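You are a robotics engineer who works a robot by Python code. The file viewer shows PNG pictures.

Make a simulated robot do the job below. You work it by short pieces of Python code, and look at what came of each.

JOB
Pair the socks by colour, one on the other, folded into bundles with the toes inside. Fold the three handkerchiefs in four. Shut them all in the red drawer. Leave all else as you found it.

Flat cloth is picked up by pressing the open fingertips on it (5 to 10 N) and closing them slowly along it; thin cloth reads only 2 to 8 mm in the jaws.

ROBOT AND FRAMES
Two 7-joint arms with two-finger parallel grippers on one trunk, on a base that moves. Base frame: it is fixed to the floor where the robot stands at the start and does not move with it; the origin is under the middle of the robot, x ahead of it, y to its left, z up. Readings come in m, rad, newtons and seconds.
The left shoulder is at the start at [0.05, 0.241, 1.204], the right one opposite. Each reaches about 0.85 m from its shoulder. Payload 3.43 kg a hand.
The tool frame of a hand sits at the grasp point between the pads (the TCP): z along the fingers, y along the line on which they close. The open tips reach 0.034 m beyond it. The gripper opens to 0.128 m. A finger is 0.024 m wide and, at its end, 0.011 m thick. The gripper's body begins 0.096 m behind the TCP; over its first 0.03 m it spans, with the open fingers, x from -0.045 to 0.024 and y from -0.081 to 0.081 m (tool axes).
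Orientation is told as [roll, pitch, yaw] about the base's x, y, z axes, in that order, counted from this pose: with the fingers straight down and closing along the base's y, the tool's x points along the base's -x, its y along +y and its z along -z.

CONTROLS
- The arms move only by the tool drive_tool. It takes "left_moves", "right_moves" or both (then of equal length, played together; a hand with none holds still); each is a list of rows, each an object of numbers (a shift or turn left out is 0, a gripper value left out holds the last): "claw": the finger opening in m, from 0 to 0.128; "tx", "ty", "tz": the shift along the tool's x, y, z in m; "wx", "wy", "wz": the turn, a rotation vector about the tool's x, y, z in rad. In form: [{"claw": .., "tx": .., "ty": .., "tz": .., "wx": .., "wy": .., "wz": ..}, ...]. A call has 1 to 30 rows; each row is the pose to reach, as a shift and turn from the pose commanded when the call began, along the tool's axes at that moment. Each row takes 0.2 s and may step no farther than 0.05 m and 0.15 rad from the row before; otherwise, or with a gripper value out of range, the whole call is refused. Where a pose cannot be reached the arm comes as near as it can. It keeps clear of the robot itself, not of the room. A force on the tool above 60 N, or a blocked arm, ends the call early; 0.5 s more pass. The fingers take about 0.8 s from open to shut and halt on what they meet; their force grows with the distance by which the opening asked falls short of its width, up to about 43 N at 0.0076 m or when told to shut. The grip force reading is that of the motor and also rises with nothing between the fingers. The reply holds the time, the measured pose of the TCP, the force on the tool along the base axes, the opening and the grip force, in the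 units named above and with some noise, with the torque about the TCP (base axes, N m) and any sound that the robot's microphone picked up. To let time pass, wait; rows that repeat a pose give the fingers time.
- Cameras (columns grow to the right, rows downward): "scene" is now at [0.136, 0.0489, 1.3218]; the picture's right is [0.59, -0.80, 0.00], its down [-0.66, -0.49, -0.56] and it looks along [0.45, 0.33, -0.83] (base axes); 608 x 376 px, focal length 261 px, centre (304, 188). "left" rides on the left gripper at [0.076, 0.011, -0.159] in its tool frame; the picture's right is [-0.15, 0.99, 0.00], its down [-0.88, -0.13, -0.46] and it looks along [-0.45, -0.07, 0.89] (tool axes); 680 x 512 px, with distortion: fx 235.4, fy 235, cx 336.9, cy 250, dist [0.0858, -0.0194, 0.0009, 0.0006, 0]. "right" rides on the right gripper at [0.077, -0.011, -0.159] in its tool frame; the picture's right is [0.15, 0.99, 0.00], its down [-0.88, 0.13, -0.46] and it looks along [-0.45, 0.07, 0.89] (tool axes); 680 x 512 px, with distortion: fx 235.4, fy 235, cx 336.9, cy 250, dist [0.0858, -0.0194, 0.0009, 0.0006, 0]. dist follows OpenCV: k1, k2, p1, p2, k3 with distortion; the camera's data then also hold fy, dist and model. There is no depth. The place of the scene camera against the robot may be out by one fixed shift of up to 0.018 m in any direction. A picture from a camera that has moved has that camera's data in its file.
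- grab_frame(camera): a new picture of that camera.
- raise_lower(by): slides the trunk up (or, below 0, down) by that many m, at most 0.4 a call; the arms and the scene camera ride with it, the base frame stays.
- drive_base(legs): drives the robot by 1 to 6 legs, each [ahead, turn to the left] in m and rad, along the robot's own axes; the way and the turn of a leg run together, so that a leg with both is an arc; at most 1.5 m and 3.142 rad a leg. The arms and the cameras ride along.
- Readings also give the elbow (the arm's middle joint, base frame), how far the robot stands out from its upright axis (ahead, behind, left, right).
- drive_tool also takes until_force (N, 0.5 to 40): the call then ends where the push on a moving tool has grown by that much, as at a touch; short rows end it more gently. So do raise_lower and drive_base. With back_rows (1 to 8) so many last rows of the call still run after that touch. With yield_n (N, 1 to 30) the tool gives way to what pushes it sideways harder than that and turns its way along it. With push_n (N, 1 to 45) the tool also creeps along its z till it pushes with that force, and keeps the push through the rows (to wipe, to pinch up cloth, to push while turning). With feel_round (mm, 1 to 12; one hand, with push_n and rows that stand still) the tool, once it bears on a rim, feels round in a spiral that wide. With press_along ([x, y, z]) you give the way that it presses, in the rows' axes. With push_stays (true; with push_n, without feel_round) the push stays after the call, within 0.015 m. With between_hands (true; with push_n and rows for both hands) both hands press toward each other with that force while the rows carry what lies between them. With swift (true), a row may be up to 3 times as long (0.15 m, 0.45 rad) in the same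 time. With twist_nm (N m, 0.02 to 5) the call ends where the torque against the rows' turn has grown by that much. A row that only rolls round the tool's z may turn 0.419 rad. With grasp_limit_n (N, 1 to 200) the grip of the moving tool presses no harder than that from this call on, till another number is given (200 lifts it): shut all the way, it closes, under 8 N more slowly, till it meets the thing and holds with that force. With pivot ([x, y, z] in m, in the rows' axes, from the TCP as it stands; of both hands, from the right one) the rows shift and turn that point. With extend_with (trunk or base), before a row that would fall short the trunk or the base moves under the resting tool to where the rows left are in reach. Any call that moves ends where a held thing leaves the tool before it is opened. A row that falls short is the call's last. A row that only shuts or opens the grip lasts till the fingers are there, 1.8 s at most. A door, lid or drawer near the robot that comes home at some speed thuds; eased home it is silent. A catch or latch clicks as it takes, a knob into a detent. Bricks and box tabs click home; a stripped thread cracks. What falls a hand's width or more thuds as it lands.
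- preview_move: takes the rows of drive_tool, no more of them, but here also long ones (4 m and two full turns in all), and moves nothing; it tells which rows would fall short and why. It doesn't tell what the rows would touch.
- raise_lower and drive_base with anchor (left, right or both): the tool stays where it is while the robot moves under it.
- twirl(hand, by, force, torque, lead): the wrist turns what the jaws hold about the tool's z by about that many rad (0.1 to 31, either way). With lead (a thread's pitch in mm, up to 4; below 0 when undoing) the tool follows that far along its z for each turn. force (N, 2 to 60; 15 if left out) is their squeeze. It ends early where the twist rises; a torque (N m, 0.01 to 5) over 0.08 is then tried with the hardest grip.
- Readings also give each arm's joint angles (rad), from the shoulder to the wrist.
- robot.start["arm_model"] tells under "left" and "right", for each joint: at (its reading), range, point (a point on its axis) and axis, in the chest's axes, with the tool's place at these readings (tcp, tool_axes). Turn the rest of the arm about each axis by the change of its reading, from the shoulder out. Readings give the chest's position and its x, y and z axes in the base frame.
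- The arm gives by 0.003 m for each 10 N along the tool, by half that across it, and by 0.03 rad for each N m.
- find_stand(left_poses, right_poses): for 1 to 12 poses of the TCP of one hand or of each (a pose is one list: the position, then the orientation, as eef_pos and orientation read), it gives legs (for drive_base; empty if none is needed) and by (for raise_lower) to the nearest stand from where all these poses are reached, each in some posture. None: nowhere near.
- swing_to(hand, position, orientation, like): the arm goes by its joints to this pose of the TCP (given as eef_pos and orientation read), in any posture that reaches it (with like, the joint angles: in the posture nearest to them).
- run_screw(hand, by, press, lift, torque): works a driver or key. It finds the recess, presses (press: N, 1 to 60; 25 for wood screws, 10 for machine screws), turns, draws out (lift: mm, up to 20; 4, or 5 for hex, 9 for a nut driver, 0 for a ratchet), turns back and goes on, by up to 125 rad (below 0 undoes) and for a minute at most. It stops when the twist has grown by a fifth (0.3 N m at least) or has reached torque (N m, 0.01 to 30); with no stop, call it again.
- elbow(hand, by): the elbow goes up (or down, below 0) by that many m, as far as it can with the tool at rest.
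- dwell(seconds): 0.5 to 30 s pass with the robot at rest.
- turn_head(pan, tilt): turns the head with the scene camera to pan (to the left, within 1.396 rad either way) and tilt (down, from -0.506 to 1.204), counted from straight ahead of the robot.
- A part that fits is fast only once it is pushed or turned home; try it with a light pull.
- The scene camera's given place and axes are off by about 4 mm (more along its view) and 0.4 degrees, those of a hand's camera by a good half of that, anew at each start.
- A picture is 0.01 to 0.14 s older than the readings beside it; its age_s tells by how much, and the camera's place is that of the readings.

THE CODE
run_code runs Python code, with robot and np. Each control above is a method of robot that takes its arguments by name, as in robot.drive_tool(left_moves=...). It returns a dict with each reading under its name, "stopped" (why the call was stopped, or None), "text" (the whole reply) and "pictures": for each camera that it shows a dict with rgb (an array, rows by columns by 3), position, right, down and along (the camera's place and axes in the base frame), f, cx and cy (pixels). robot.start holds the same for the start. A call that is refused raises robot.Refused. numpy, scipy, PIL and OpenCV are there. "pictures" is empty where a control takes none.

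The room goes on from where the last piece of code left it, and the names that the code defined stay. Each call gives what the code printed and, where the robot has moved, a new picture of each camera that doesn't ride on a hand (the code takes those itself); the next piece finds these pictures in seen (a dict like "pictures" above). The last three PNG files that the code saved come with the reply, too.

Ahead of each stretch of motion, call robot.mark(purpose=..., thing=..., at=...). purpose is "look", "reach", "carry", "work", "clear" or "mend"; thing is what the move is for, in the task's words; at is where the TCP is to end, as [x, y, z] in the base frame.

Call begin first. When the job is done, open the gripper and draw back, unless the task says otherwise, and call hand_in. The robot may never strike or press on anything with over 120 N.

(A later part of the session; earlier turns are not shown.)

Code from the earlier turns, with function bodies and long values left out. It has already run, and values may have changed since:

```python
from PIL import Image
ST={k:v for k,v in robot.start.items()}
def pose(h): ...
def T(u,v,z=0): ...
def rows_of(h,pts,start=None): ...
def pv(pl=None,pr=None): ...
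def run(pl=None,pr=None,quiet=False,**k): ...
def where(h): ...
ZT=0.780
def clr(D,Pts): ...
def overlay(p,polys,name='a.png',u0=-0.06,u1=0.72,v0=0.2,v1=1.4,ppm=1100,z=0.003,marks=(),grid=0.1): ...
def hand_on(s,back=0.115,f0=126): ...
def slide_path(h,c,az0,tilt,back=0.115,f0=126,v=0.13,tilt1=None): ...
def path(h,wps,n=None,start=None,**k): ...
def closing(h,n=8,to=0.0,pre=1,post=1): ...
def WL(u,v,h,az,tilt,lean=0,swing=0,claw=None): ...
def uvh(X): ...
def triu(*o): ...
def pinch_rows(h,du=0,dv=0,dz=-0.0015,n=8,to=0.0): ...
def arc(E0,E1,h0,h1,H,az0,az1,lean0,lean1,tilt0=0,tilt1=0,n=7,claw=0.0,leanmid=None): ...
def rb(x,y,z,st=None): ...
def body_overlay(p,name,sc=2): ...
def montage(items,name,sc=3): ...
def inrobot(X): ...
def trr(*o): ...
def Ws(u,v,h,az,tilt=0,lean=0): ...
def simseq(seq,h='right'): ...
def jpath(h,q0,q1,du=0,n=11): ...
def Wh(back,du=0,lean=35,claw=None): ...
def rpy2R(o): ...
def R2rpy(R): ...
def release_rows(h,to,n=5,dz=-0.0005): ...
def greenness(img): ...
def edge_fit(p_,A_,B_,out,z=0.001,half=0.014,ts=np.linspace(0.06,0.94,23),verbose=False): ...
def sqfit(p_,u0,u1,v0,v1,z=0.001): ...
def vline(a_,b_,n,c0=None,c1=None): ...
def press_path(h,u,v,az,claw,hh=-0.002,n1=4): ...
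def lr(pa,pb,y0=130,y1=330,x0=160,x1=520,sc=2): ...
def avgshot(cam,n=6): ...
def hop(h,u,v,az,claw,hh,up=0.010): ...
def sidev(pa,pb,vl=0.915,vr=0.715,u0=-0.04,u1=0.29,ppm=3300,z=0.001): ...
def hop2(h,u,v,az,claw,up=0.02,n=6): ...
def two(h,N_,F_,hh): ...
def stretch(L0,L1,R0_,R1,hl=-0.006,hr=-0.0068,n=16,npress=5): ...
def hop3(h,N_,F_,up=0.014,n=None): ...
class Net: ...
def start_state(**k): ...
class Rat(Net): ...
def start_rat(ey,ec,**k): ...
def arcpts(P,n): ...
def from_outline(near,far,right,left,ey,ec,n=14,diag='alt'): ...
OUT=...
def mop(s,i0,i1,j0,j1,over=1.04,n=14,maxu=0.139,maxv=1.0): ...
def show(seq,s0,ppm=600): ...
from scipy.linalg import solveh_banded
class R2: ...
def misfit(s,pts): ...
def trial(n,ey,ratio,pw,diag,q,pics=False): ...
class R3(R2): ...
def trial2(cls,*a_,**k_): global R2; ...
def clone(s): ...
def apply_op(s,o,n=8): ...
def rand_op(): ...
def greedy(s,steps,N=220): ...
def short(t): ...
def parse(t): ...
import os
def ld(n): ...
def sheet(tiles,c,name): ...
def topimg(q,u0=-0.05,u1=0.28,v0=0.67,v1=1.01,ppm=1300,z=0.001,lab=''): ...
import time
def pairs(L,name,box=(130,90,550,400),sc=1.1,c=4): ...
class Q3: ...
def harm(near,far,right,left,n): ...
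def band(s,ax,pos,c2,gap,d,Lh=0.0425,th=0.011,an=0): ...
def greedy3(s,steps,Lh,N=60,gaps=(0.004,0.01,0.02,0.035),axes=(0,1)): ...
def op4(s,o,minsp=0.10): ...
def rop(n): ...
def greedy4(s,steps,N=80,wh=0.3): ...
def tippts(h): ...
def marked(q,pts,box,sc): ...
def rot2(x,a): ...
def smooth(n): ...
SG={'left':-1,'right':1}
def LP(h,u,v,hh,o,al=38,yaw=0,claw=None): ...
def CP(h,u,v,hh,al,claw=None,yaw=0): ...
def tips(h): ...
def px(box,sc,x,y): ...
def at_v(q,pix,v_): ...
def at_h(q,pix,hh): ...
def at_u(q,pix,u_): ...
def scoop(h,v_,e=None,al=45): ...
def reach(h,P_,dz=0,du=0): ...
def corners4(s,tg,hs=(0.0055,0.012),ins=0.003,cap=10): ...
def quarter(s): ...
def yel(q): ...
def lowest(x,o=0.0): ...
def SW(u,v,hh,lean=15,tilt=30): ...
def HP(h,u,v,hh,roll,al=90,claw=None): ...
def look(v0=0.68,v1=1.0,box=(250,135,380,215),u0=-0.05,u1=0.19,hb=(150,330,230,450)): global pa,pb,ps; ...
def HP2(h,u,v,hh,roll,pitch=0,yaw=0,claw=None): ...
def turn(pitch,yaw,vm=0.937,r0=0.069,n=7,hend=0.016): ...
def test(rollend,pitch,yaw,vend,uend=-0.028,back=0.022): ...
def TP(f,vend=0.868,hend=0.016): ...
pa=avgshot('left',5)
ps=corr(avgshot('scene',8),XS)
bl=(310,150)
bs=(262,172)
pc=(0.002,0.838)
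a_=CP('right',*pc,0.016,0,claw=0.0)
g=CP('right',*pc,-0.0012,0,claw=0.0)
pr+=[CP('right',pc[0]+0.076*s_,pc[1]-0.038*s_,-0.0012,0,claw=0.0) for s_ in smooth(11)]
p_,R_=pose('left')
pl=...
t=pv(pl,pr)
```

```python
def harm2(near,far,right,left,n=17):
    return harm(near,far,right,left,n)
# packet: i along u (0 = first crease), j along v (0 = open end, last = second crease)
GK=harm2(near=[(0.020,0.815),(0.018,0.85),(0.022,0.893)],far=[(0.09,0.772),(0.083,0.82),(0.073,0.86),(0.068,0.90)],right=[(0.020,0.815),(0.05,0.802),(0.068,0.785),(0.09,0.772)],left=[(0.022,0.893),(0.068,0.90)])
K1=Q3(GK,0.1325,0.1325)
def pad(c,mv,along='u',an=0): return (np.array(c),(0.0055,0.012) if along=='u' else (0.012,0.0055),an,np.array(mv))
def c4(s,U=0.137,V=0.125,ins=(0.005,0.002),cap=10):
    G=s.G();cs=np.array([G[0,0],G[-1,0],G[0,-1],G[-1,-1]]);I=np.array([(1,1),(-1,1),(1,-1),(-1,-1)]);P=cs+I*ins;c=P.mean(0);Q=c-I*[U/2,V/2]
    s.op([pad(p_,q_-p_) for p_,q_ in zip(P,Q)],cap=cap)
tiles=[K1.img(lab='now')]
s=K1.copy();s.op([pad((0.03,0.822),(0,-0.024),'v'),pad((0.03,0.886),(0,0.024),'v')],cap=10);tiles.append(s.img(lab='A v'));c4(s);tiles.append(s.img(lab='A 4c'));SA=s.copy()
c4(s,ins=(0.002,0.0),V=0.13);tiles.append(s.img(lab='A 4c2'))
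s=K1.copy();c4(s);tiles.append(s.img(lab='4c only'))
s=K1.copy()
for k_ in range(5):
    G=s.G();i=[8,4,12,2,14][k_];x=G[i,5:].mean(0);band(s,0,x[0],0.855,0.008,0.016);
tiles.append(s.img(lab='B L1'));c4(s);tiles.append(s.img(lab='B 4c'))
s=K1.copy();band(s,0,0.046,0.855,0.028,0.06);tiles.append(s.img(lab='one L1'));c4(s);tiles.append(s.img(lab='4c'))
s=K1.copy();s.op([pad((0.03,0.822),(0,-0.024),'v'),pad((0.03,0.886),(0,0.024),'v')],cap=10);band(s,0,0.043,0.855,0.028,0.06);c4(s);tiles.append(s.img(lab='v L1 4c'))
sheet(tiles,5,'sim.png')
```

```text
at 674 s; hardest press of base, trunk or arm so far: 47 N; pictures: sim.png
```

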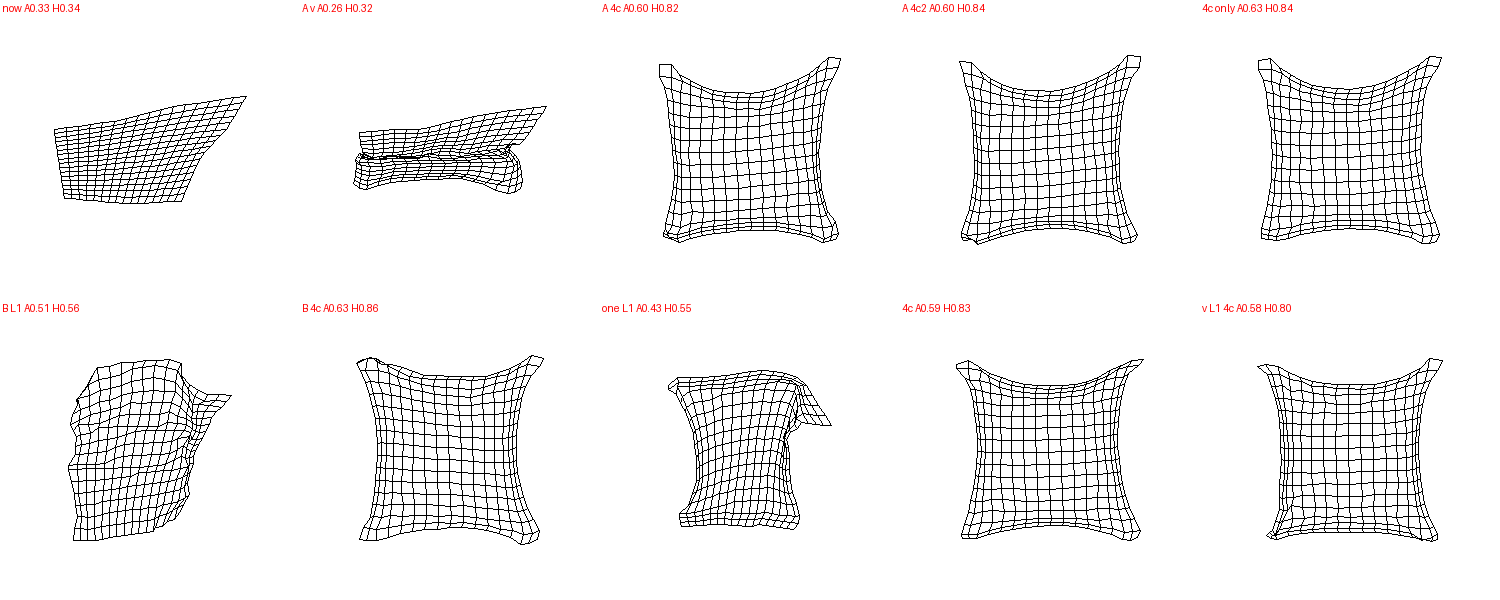

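```python
def c4b(s,U,V,ins,order,cap=10,pre=None):
    G=s.G();cs=np.array([G[0,0],G[-1,0],G[0,-1],G[-1,-1]]);I=np.array([(1,1),(-1,1),(1,-1),(-1,-1)]);P=cs+I*ins;c=P.mean(0);Q=c-I*[U/2,V/2]
    if order=='s': legs=[Q]
    elif order=='uv': legs=[np.c_[Q[:,0],P[:,1]],Q]
    else: legs=[np.c_[P[:,0],Q[:,1]],Q]
    for Q_ in legs:
        s.op([pad(p_,q_-p_) for p_,q_ in zip(P,Q_)],cap=cap);P=Q_
out=[]
for order in('s','uv','vu'):
    for iv in(-0.004,0.003,0.010):
        for V in(0.105,0.118,0.13):
            for U in(0.125,0.139):
                s=K1.copy();c4b(s,U,V,(0.007,iv),order);out.append((round(s.area()/s.A0,3),round(s.hull()/s.A0,3),order,iv,V,U,s))
out.sort(key=lambda x:-(x[0]+0.3*x[1]))
for x in out[:14]: print(x[:-1])
sheet([x[-1].img(lab=str(x[2:6])) for x in out[:10]],5,'sim.png')
```

```text
(np.float64(0.741), 0.896, 's', 0.01, 0.13, 0.139)
(np.float64(0.706), 0.858, 's', 0.01, 0.118, 0.139)
(np.float64(0.706), 0.836, 's', 0.01, 0.13, 0.125)
(np.float64(0.671), 0.805, 's', 0.01, 0.118, 0.125)
(np.float64(0.656), 0.846, 's', 0.003, 0.13, 0.139)
(np.float64(0.655), 0.812, 's', 0.01, 0.105, 0.139)
(np.float64(0.633), 0.808, 's', 0.003, 0.13, 0.125)
(np.float64(0.624), 0.766, 's', 0.01, 0.105, 0.125)
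(np.float64(0.611), 0.809, 's', 0.003, 0.118, 0.139)
(np.float64(0.582), 0.772, 's', 0.003, 0.118, 0.125)
(np.float64(0.565), 0.813, 'vu', 0.01, 0.118, 0.139)
(np.float64(0.568), 0.792, 'vu', 0.01, 0.105, 0.139)
(np.float64(0.557), 0.81, 'vu', 0.003, 0.118, 0.139)
(np.float64(0.547), 0.774, 's', 0.003, 0.105, 0.139)
at 674 s; hardest press of base, trunk or arm so far: 47 N; pictures: sim.png
```

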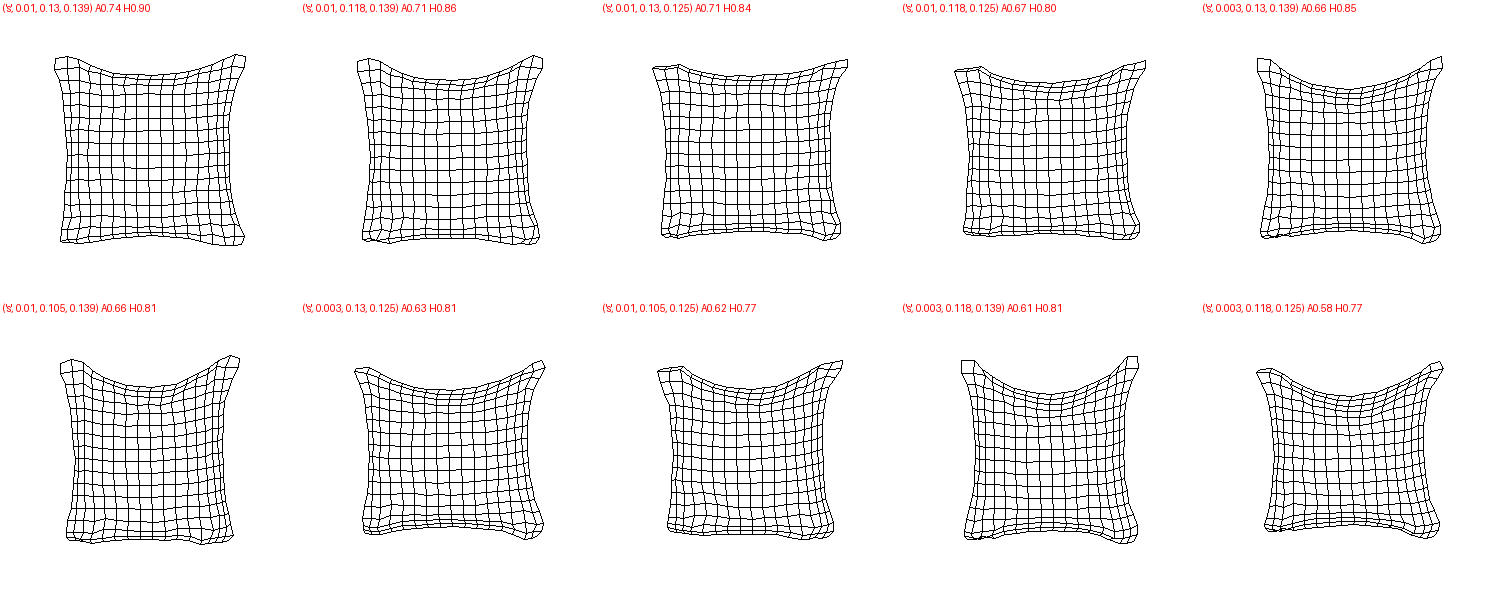

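```python
def TT(h,u,v,hh,o,tilt=0,yaw=0,lean=0):
    """both fingertips along u (turned by yaw), fingers pointing inward by tilt; (u,v) is the fingertips' middle, hh their lowest edge"""
    x=WL(u,v,0,SG[h]*90+yaw,tilt,SG[h]*lean,claw=o);tip=x[0]+x[1]@[0,0,0.034];low=min((x[0]+x[1]@[a,b,0.034])[2] for a in(-0.012,0.012) for b in(-o/2-0.0055,o/2+0.0055))
    c=T(u,v,0);return (x[0]+[c[0]-tip[0],c[1]-tip[1],ZT+hh-low],x[1],o)
via=[HP2('left',-0.05,0.95,0.06,30),CP('left',-0.02,0.96,0.06,50),CP('left',0.05,0.96,0.04,0)]
for tl_ in(0,4,8,12,16):
    ok=None
    for sp in np.arange(0.115,0.02,-0.01):
        wl=via+[TT('left',0.05,0.85+sp/2,0.002,0.02,tl_)];wr=[TT('right',0.05,0.85-sp/2,0.002,0.03,tl_)]*4
        t=robot.preview_move(left_moves=rows_of('left',wl),right_moves=rows_of('right',wr))['text']
        if 'short' in t: break
        ok=sp
    print(tl_,ok,t[:130])
```

```text
0 0.07500000000000002 left hand would fall short: row 4 (row 4: the arm would meet the other arm; short by 0.007 m and 0.0 rad; another posture of the a
4 0.04500000000000004 left hand would fall short: row 4 (row 4: the arm would meet the other arm; short by 0.003 m and 0.0 rad; another posture of the a
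8 0.02500000000000005 every row is in reach
12 0.02500000000000005 every row is in reach
16 0.02500000000000005 every row is in reach
at 674 s; hardest press of base, trunk or arm so far: 47 N; pictures: scene
```

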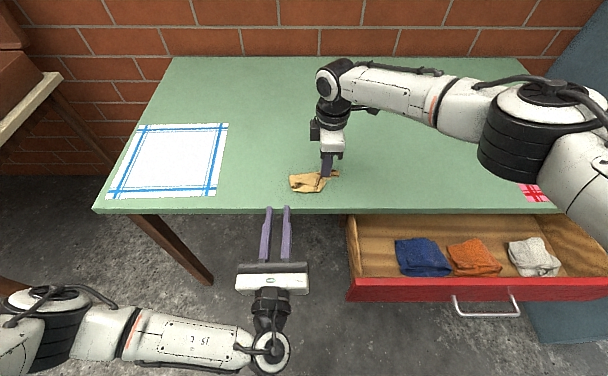

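```python
pl=path('left',[HP2('left',-0.045,0.94,0.06,55,25,claw=0.025),TT('left',0.03,0.915,0.045,0.022,7),TT('left',0.0475,0.884,0.024,0.02,8)],w=0.62)
p_,R_=pose('right');k_=len(pl)-7
pr=[(p_,R_,0.0)]*k_+[(p_+[0,0,0.007],R_,0.0),(p_+[0,0,0.018],R_,0.0)]
pr+=path('right',[TT('right',0.051,0.812,0.024,0.022,8)],n=5,start=pr[-1][:2],claw0=0.0)
t=pv(pl,pr)
print(np.round([uvh(x[0]+x[1]@[0,0,0.034]) for x in pl[::2]],3))
if 'short' not in t:
    robot.mark(purpose='mend',thing='yellow handkerchief',at=list(map(float,pl[-1][0])))
    r=run(pl,pr);look(0.72,1.0,(250,150,360,220),-0.05,0.15,(170,330,260,420))
```

```text
preview(21 rows): every row is in reach
[[-0.052  0.913  0.046]
 [-0.051  0.926  0.054]
 [-0.047  0.938  0.06 ]
 [-0.045  0.94   0.059]
 [-0.04   0.941  0.056]
 [-0.032  0.94   0.053]
 [-0.022  0.937  0.05 ]
 [-0.008  0.932  0.048]
 [ 0.009  0.925  0.047]
 [ 0.029  0.915  0.046]
 [ 0.047  0.884  0.026]]
t=679.2 stopped=None
  left [0.5592, 0.9289, 0.8388] [0.002, -0.138, -1.491] F [-0.1, 0.8, 0.8] open 0.0202 gf 0.1 q [0.888, 0.01, -0.682, 1.07, 0.646, -1.714, -0.96] elb [0.292, 1.096, 1.023]
  right [0.5688, 0.848, 0.8372] [-0.002, -0.136, 1.655] F [1.8, -1.2, 2.0] open 0.022 gf 0.1 q [1.4, 0.197, -1.747, 1.054, 1.618, -1.201, -0.716] elb [0.391, 0.589, 1.151]
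  > left joints allow a turn about the tool's z of: [2.269, -2.618]
  > right joints allow a turn about the tool's z of: [3.665, -2.269]
  > hardest press of base, trunk or arm so far: 47 N
  > stops so far: 1
at 681 s; hardest press of base, trunk or arm so far: 47 N; pictures: scene, lr.png, c.png, a.png
```

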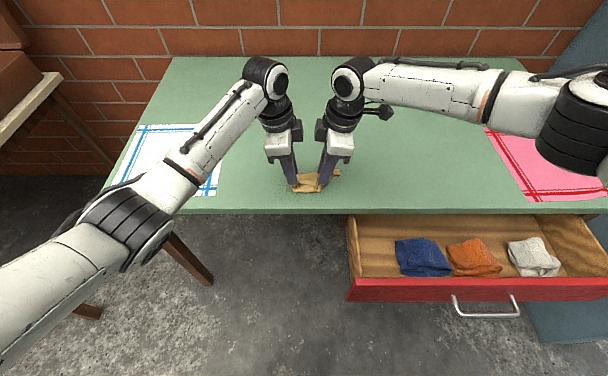

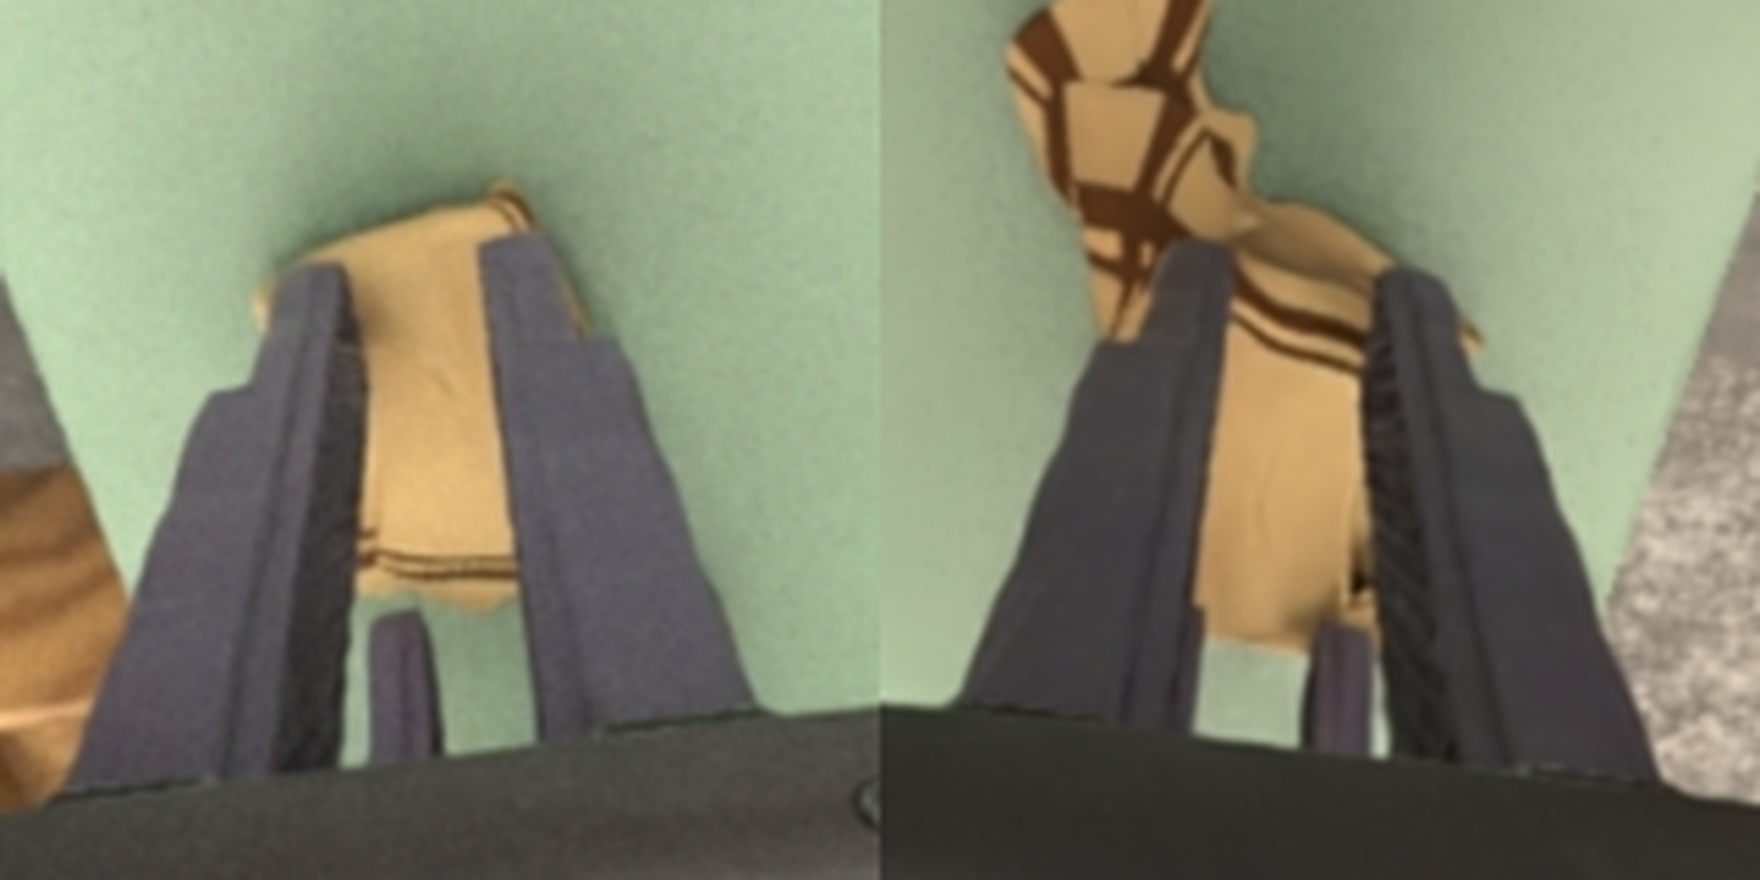

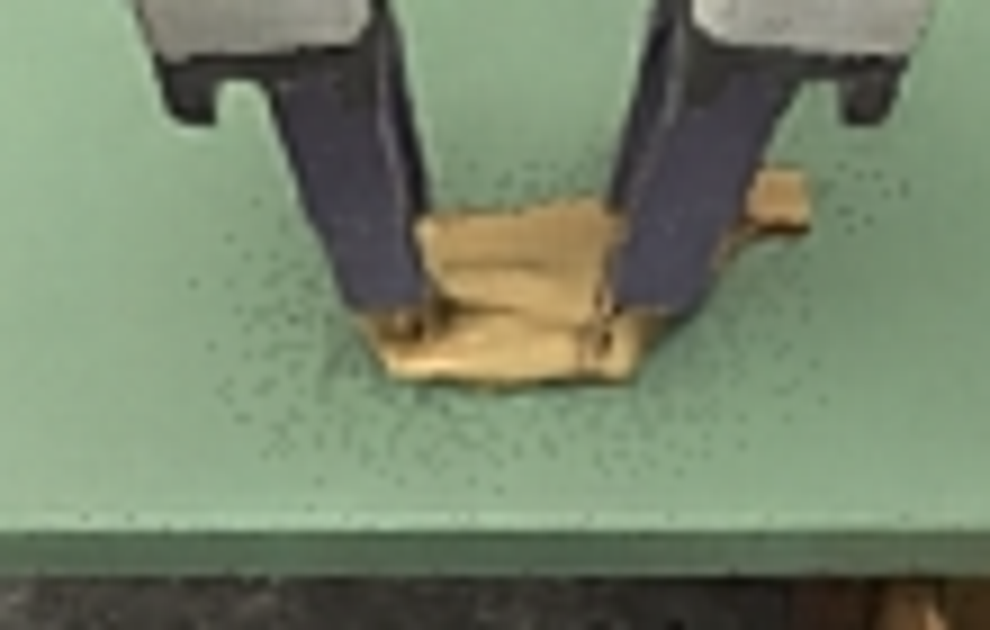

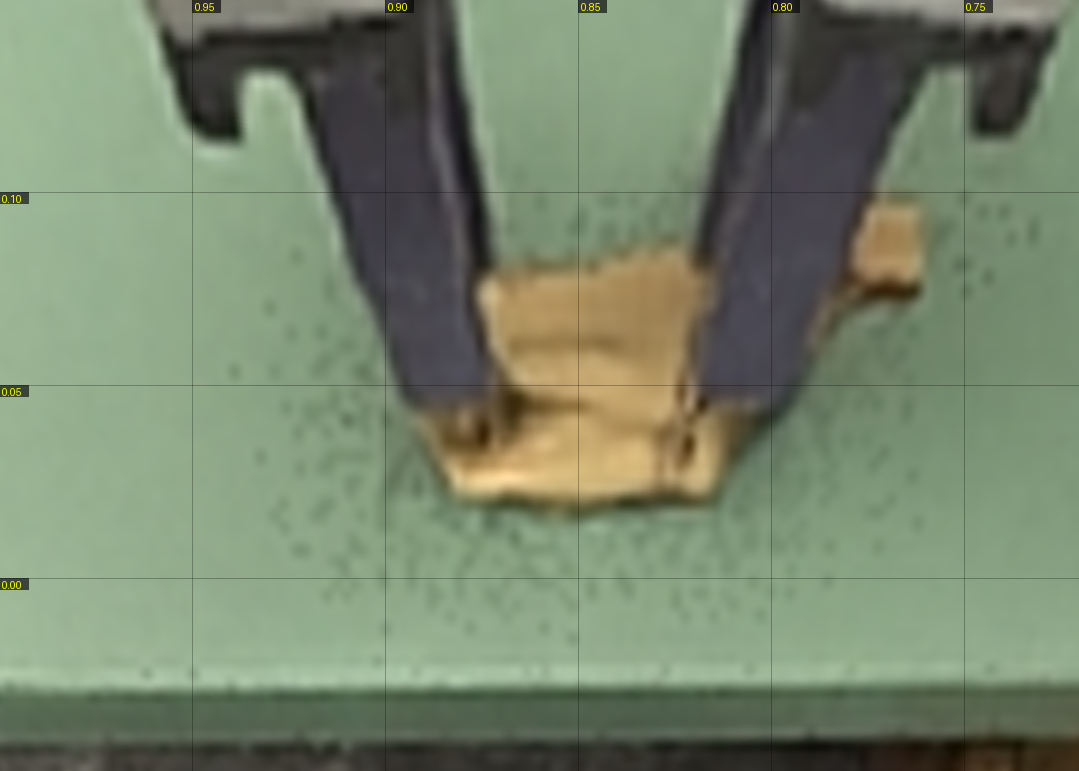

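```python
pa=avgshot('left',5);pb=avgshot('right',5)
overlay(pa,[],'a.png',0.0,0.11,0.75,0.92,5000,0.010,grid=0.02);overlay(pb,[],'b.png',0.0,0.11,0.75,0.92,5000,0.007,grid=0.02)
Image.fromarray(np.hstack([np.array(Image.open('a.png')),np.array(Image.open('b.png'))])).save('ab.png');os.remove('a.png');os.remove('b.png')
```

```text
at 686 s; hardest press of base, trunk or arm so far: 47 N; pictures: ab.png
```

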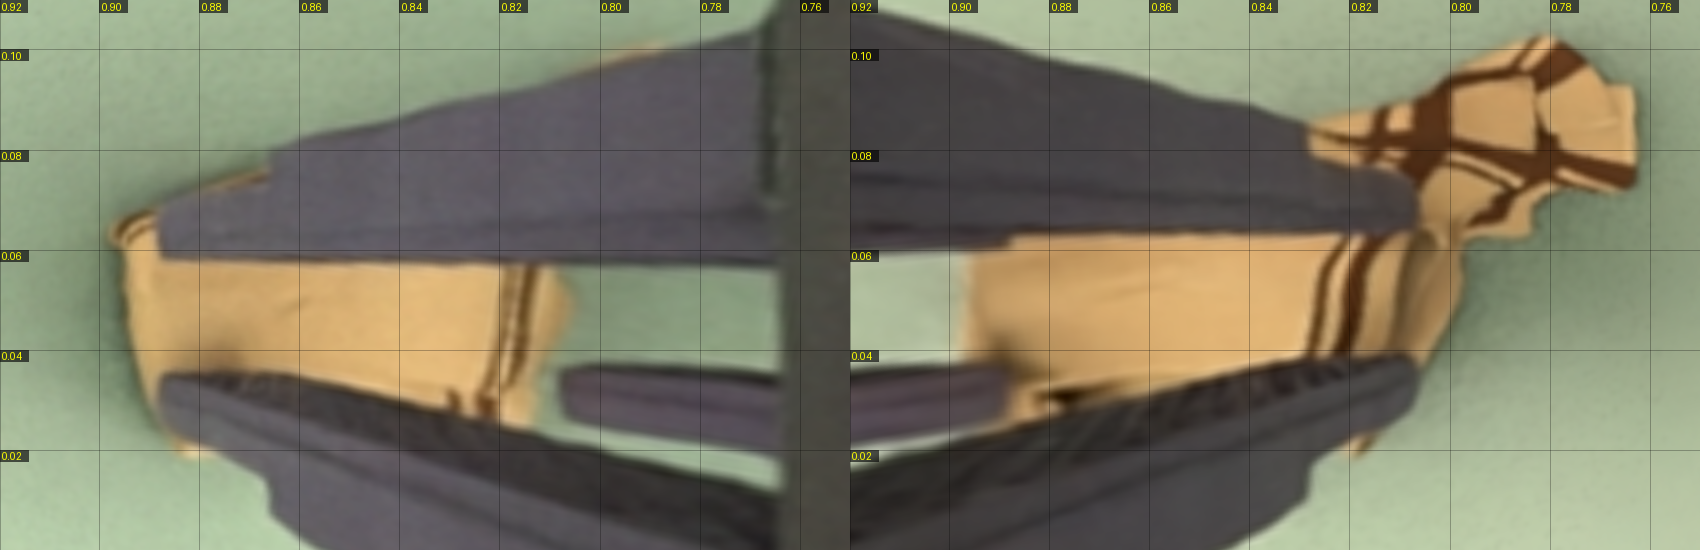

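```python
def SM(h,s_,hh):
    if h=='left': return TT(h,0.0475+0.0075*s_,0.882+0.004*s_,hh,0.005+0.107*s_,0,0,-0.4)
    v_=0.829-0.061*s_;return TT(h,0.0515+0.0035*s_,v_,hh,0.013+0.099*s_,max(0,20*(v_-0.784)/0.045),0,-0.4)
HH={'left':-0.0038,'right':-0.0045}
P={}
for h in HH:
    a_=SM(h,0,0.016);g=SM(h,0,HH[h])
    P[h]=path(h,[a_],n=5)+vline(a_,g,6,g[2],g[2])+[g]+[SM(h,s_,HH[h]) for s_ in np.linspace(0,0.45,12)[1:]]+[SM(h,0.45,HH[h])]*2
t=pv(P['left'],P['right'])
if 'short' not in t:
    robot.mark(purpose='mend',thing='yellow handkerchief',at=list(map(float,P['left'][-1][0])))
    r=run(P['left'],P['right']);print(where('left'),where('right'));look(0.72,1.0,(250,150,360,220),-0.05,0.15,(150,350,240,440))
```

```text
preview(25 rows): every row is in reach
t=693.8 stopped=None
  left [0.5639, 0.9233, 0.8164] [0.0, -0.016, -1.485] F [4.2, -1.5, 8.0] open 0.0526 gf 0.1 q [0.937, -0.072, -0.759, 0.899, 0.569, -1.676, -0.948] elb [0.301, 1.071, 1.035]
  right [0.5716, 0.8422, 0.8158] [0.002, -0.148, 1.66] F [-1.7, 5.3, 9.3] open 0.058 gf 0.1 q [1.36, 0.194, -1.754, 1.004, 1.621, -1.166, -0.77] elb [0.388, 0.59, 1.138]
  > left joints allow a turn about the tool's z of: [2.094, -2.443]
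  > right joints allow a turn about the tool's z of: [2.793, -2.094]
  > hardest press of base, trunk or arm so far: 47 N
  > stops so far: 1
[0.0522 0.8831 0.0024] [0.0531 0.7957 0.0007]
at 695 s; hardest press of base, trunk or arm so far: 47 N; pictures: scene, lr.png, c.png, a.png
```

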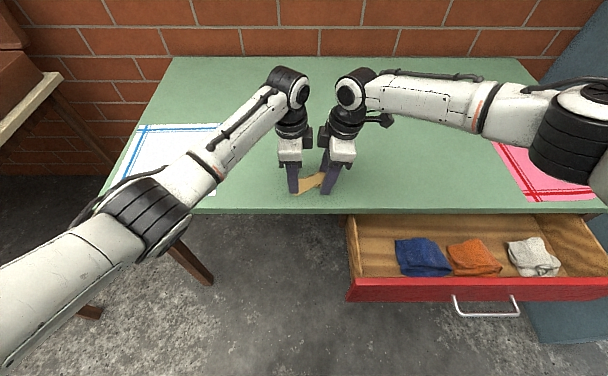

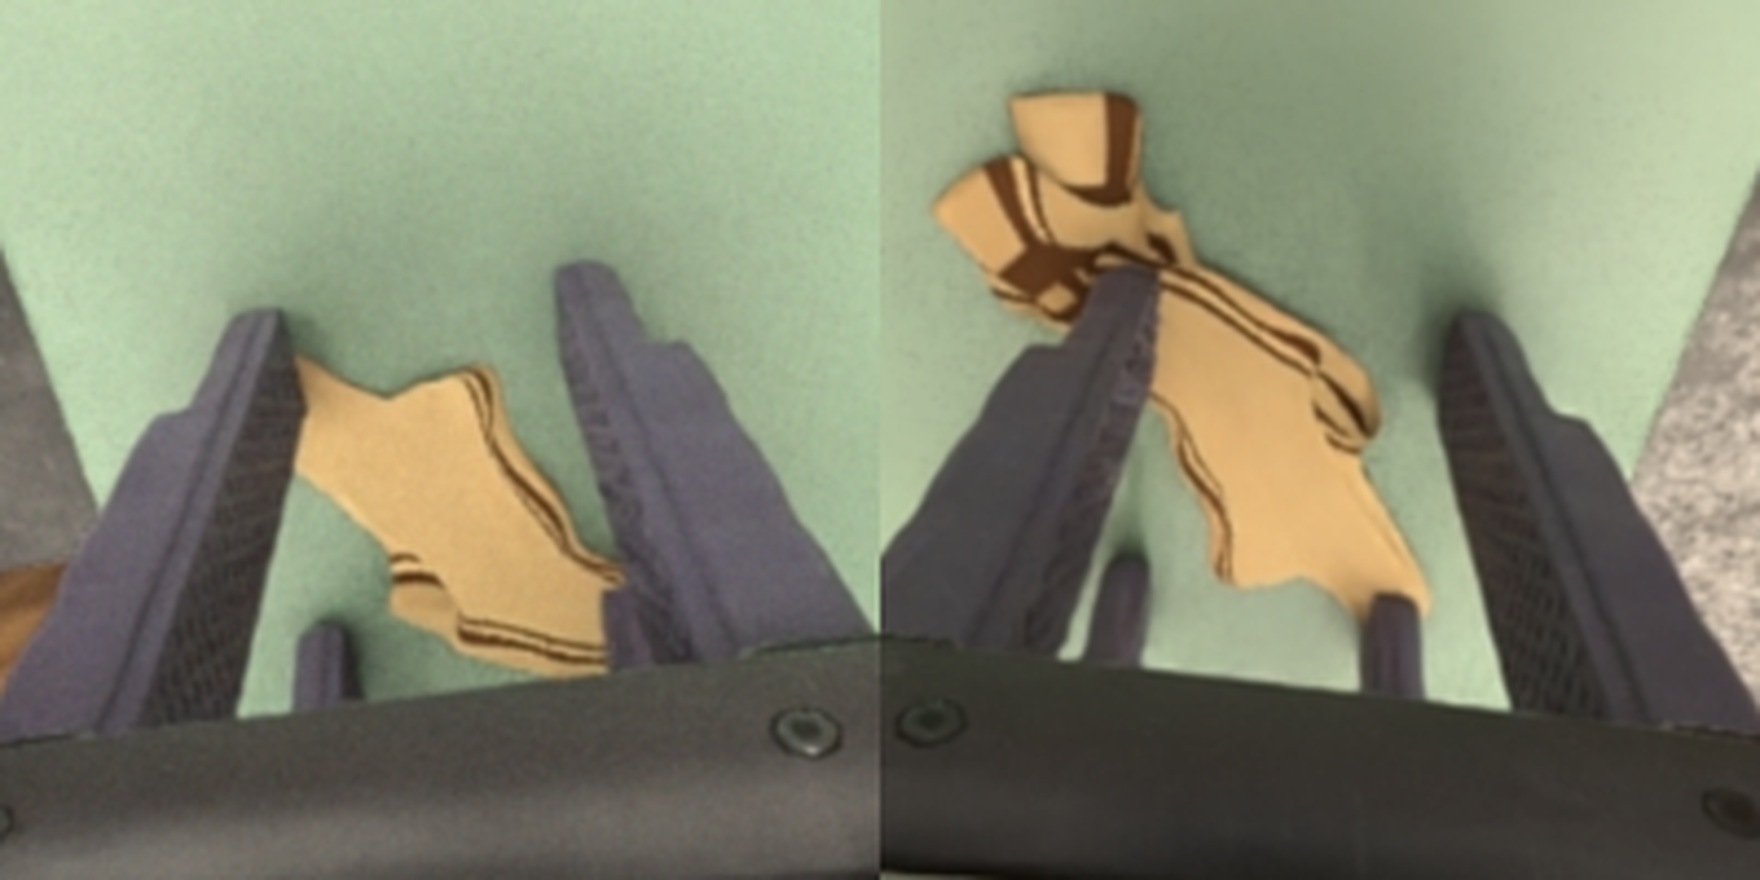

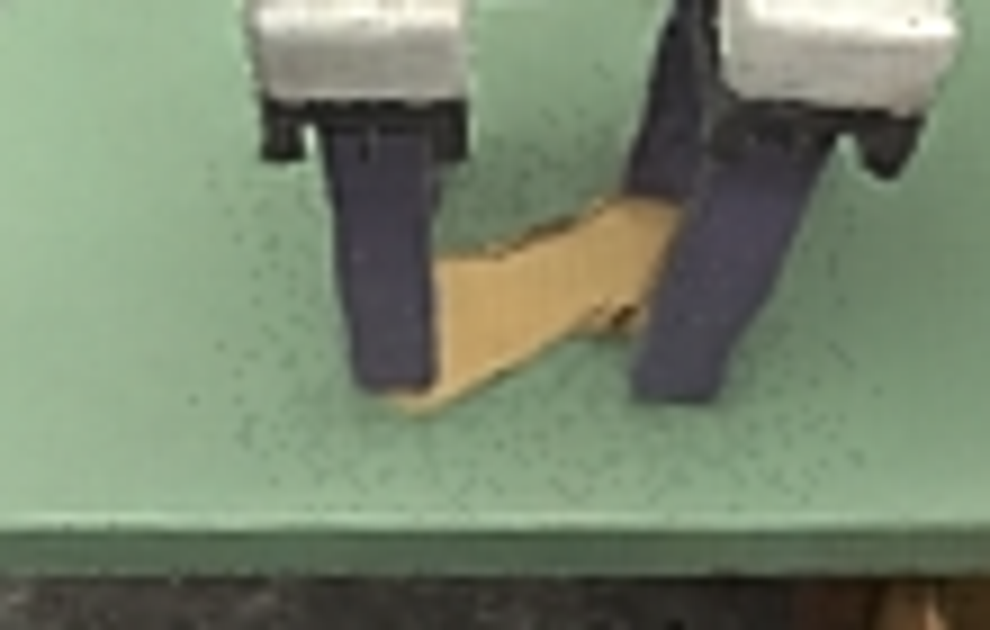

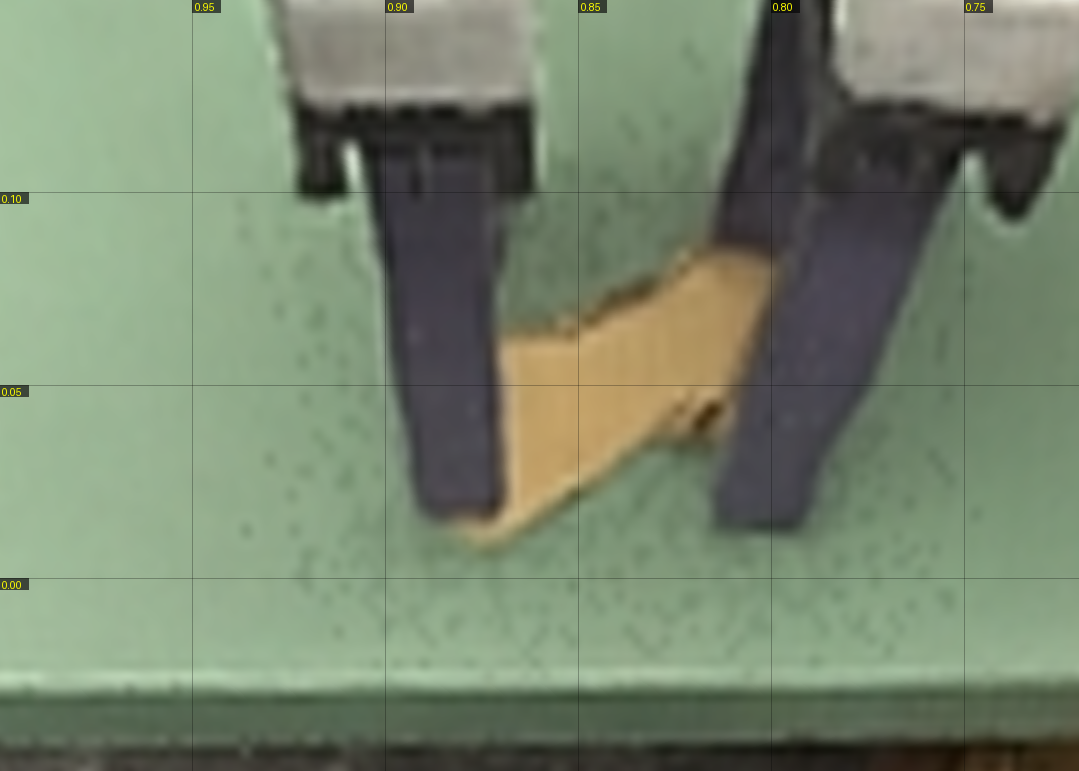

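```python
def lift(h,dz=(0.008,0.018)):
    p_,R_=pose(h);return [(p_+[0,0,z],R_,ST[h+'_opening']) for z in dz]
pl=lift('left');pr=lift('right')
a_=path('left',[TT('left',0.05,0.93,0.04,0.05),TT('left',0.05,1.02,0.05,0.05)],n=12,start=pl[-1][:2])
b_=path('right',[TT('right',0.053,0.80,0.035,0.055,0,-25),TT('right',0.051,0.842,0.03,0.05,0,-90-25)],n=19,start=pr[-1][:2],w=0.7)
pl+=a_+a_[-1:]*(len(b_)-len(a_));pr+=b_
t=pv(pl,pr)
if 'short' not in t:
    robot.mark(purpose='mend',thing='yellow handkerchief',at=list(map(float,pr[-1][0])))
    r=run(pl,pr);look(0.72,1.0,(250,150,360,220),-0.05,0.15,(150,350,240,440))
    overlay(pb,[],'a.png',-0.02,0.14,0.74,0.92,5500,0.004,grid=0.02)
```

```text
preview(21 rows): every row is in reach
t=699.3 stopped=None
  left [0.5494, 1.0616, 0.8602] [-0.002, 0.012, -1.487] F [0.7, -0.9, 0.4] open 0.0497 gf 0.2 q [0.883, 0.25, -0.658, 1.237, 0.661, -1.868, -1.056] elb [0.28, 1.17, 1.026]
  right [0.567, 0.8804, 0.8388] [-0.014, 0.005, -0.361] F [2.9, -1.4, 2.7] open 0.0518 gf 0.1 q [1.419, -0.026, -1.805, 0.831, 1.614, -1.314, 1.318] elb [0.387, 0.658, 1.154]
  > left joints allow a turn about the tool's z of: [2.094, -4.014]
  > right joints allow a turn about the tool's z of: [1.571, -4.189]
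  > hardest press of base, trunk or arm so far: 47 N
  > stops so far: 1
at 699 s; hardest press of base, trunk or arm so far: 47 N; pictures: scene, lr.png, c.png, a.png
```

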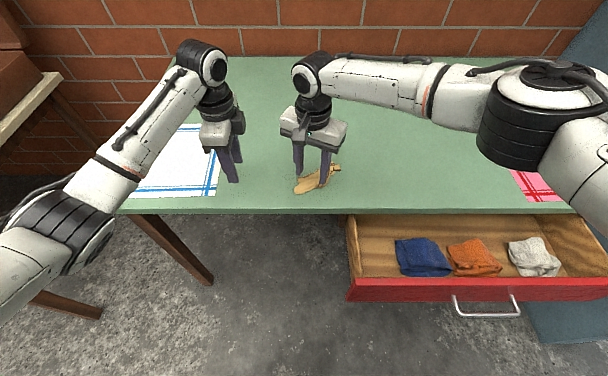

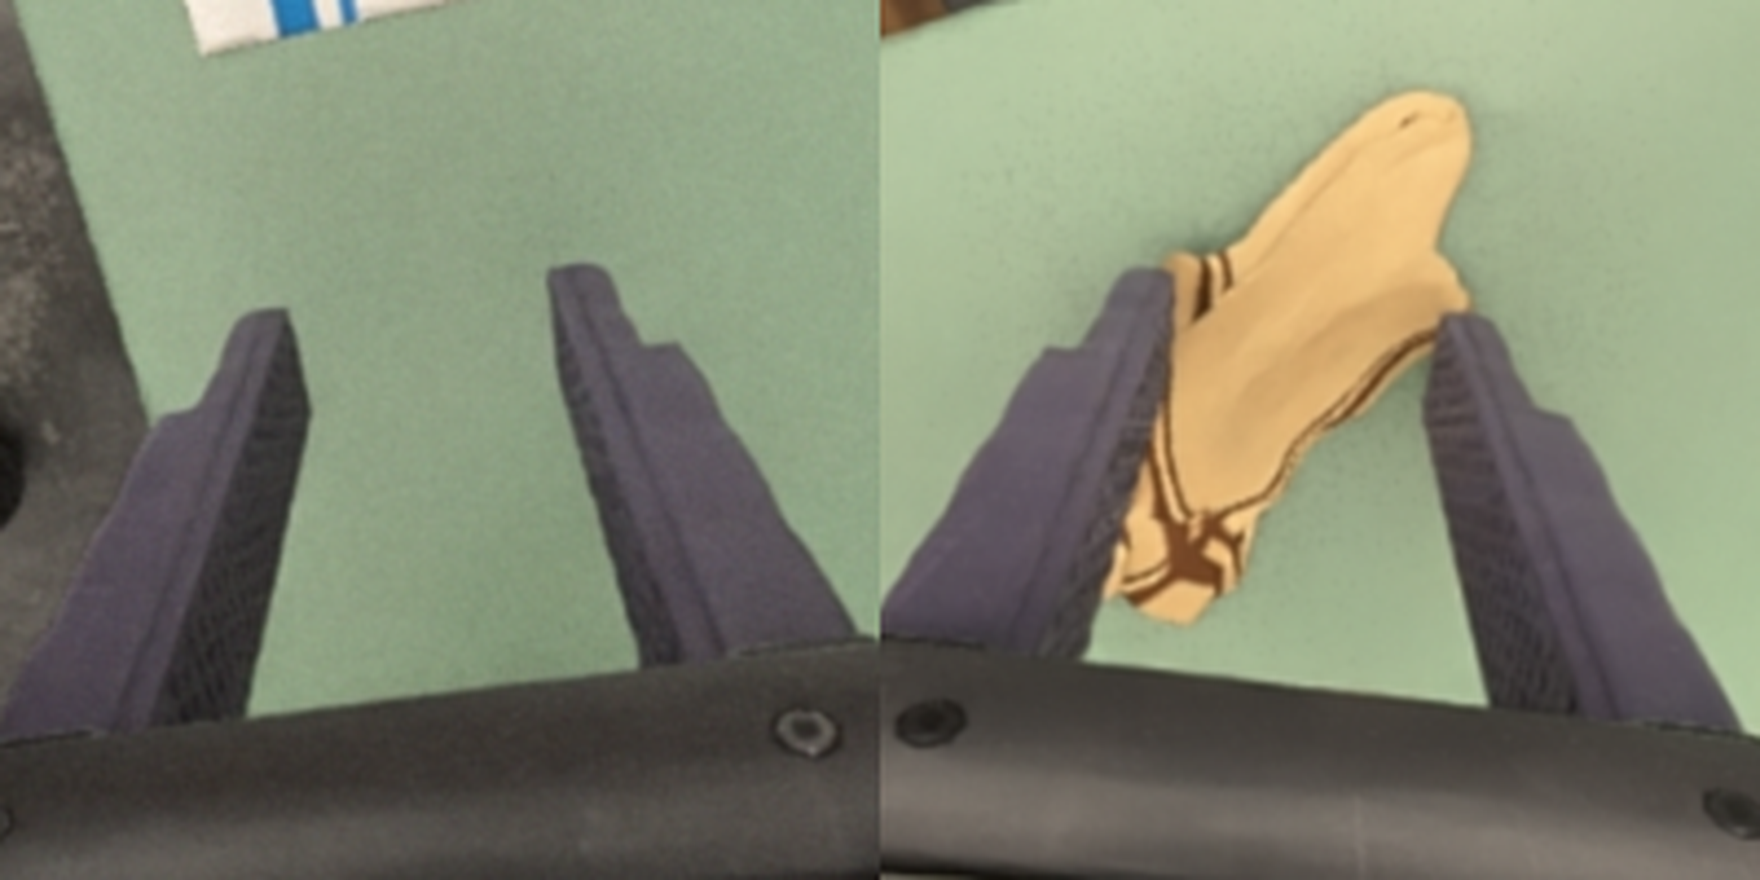

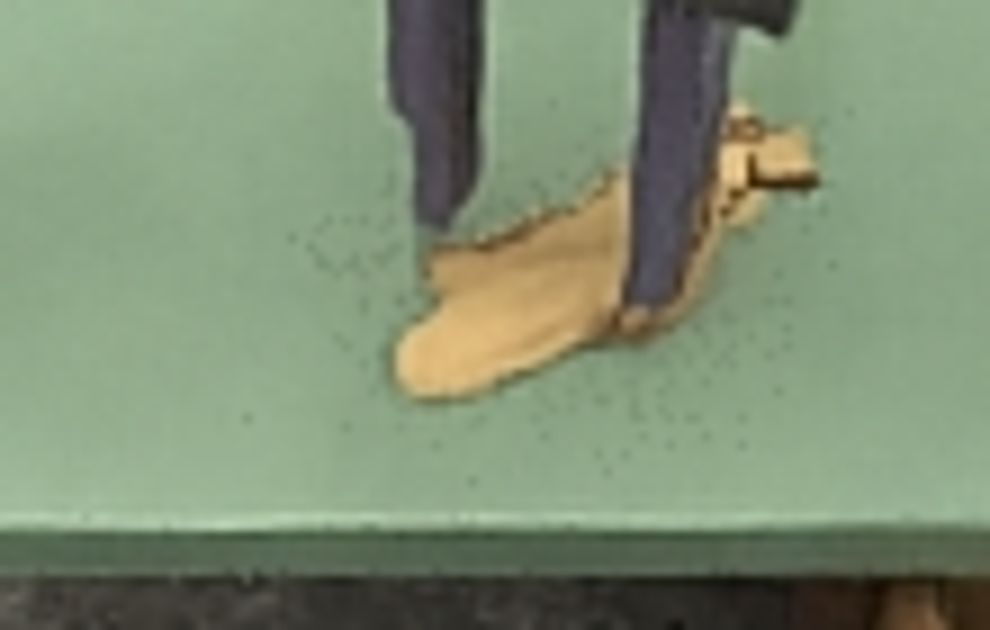

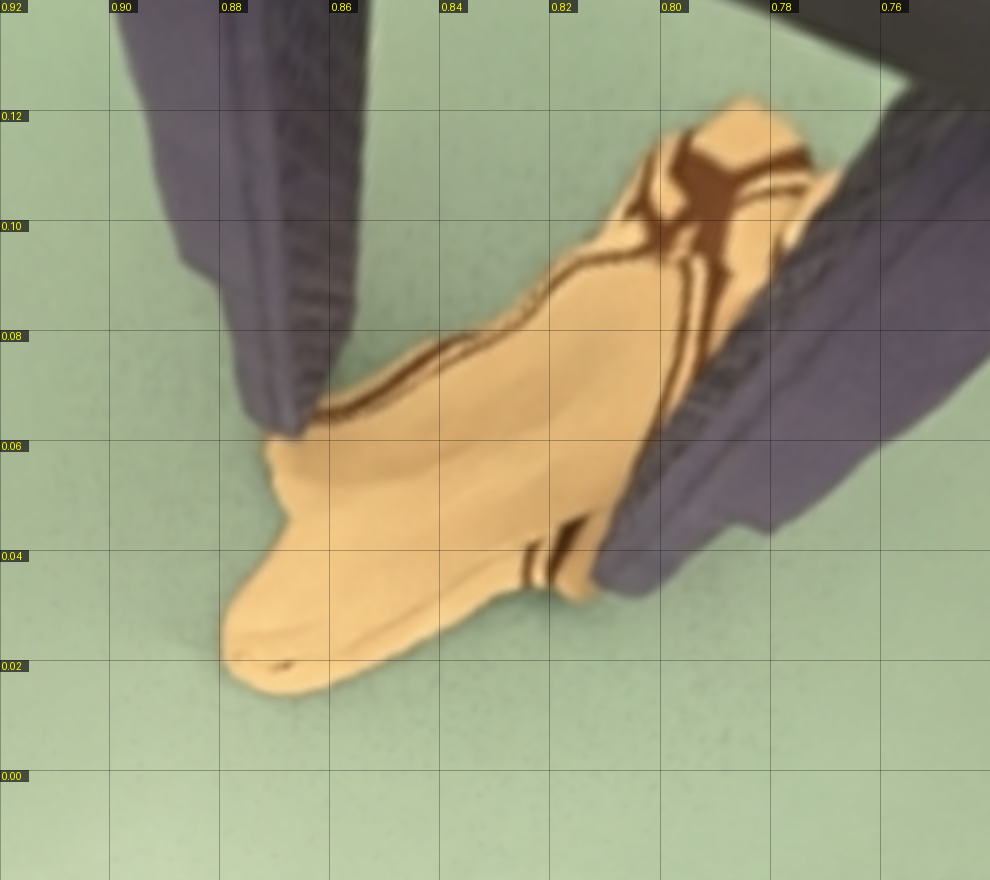

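```python
class Q4(Q3):
    kmax=4.0
    def step(s,idx,dx,cap=6,iso=0.002,its=6):
        ft=s.ey*s.a;fc=ft/s.ratio;tgt=s.X[idx]+dx;km=s.kmax
        for it in range(its):
            d=s.X[s.E[:,1]]-s.X[s.E[:,0]];l=np.linalg.norm(d,axis=1)+1e-9;t=d/l[:,None];e=l-s.R
            F=np.clip(e,np.minimum(-fc,l-s.floor*s.L0),ft);k=np.where(abs(e)>1e-9,F/np.where(abs(e)>1e-9,e,1),1)
            ov=l>s.L0+ft;F=F+km*np.maximum(l-s.L0-ft,0);k=k+km*(l>s.L0+0.8*ft)
            b=np.c_[-t,t];bn=np.c_[t[:,1],-t[:,0],-t[:,1],t[:,0]];kn=iso+np.maximum(F,0)/l
            V=k[:,None]*(b[:,:,None]*b[:,None,:]).reshape(-1,16)+kn[:,None]*(bn[:,:,None]*bn[:,None,:]).reshape(-1,16)
            ab=np.bincount(s.flat,V[s.mask],s.bw*s.N).reshape(s.bw,s.N);ab[0]+=1e-5
            f=-np.bincount(s.D.ravel(),(b*F[:,None]).ravel(),s.N)
            if len(idx):
                g=tgt-s.X[idx];kp=np.minimum(40,cap*ft/(np.linalg.norm(g,axis=1)+1e-9)) if it else np.full(len(idx),40.)
                for c in(0,1): ab[0,2*idx+c]+=kp;f[2*idx+c]+=kp*g[:,c]
            s.X+=solveh_banded(ab,f,lower=True,check_finite=False).reshape(-1,2)
        l=np.linalg.norm(s.X[s.E[:,0]]-s.X[s.E[:,1]],axis=1);s.R=np.clip(np.clip(s.R,l-ft,l+fc),s.floor*s.L0,s.L0)
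    def op(s,pads,n=None,cap=90):
        n=n or max(3,int(max(np.linalg.norm(p_[3]) for p_ in pads)/0.002));Fmax=0
        for i in range(n):
            idx=[];D=[];C=[]
            for c,hs,an,mv in pads:
                mv=np.array(mv,float);x=s.X-(np.array(c)+mv*i/n);q=np.maximum(abs(x[:,0])-hs[0],abs(x[:,1])-hs[1]);ii=np.where(q<=0.001)[0]
                if not len(ii) and q.min()<0.005: ii=np.array([q.argmin()])
                idx+=list(ii);D+=[mv/n]*len(ii);C+=[cap/max(1,len(ii))]*len(ii)
            if not idx: break
            s.step(np.array(idx),np.array(D),np.array(C))
        s.held=s.area()/s.A0
        for k_ in range(8): s.step(np.zeros(0,int),np.zeros((0,2)),iso=0.02,its=3)
GF2=harm(n=23,**OUT)
def mat(s,a,b):
    G=s.G();x=a*(s.nu-1);y=b*(s.nv-1);i=min(int(x),s.nu-2);j=min(int(y),s.nv-2);x-=i;y-=j
    return G[i,j]*(1-x)*(1-y)+G[i+1,j]*x*(1-y)+G[i,j+1]*(1-x)*y+G[i+1,j+1]*x*y
def iron(s,a0,a1,b0,b1,over,ax=0,cap=90):
    P=np.array([mat(s,a,b) for a,b in((a0,b0),(a1,b0),(a0,b1),(a1,b1))]);c=P.mean(0);U=(a1-a0)*0.265*over;V=(b1-b0)*0.265*over
    if ax==0: U=min(U,0.139)
    else: V=min(V,0.139)
    Q=c+np.array([(-U/2,-V/2),(U/2,-V/2),(-U/2,V/2),(U/2,V/2)]);s.op([pad(p_,q_-p_,'u' if ax==0 else 'v') for p_,q_ in zip(P,Q)],cap=cap)
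tiles=[];t0=time.time()
for over in(1.05,1.15,1.3):
    s=Q4(GF2,0.265,0.265)
    for o in((0.05,0.5,0.06,0.94),(0.5,0.95,0.06,0.94),(0.28,0.72,0.06,0.94),(0.05,0.5,0.06,0.94),(0.5,0.95,0.06,0.94)):
        iron(s,*o,over);tiles.append(s.img(0.34,lab='%.2f held %.2f'%(over,s.held)))
print(time.time()-t0);sheet(tiles,5,'sim.png')
```

```text
2.509150505065918
at 699 s; hardest press of base, trunk or arm so far: 47 N; pictures: sim.png
```

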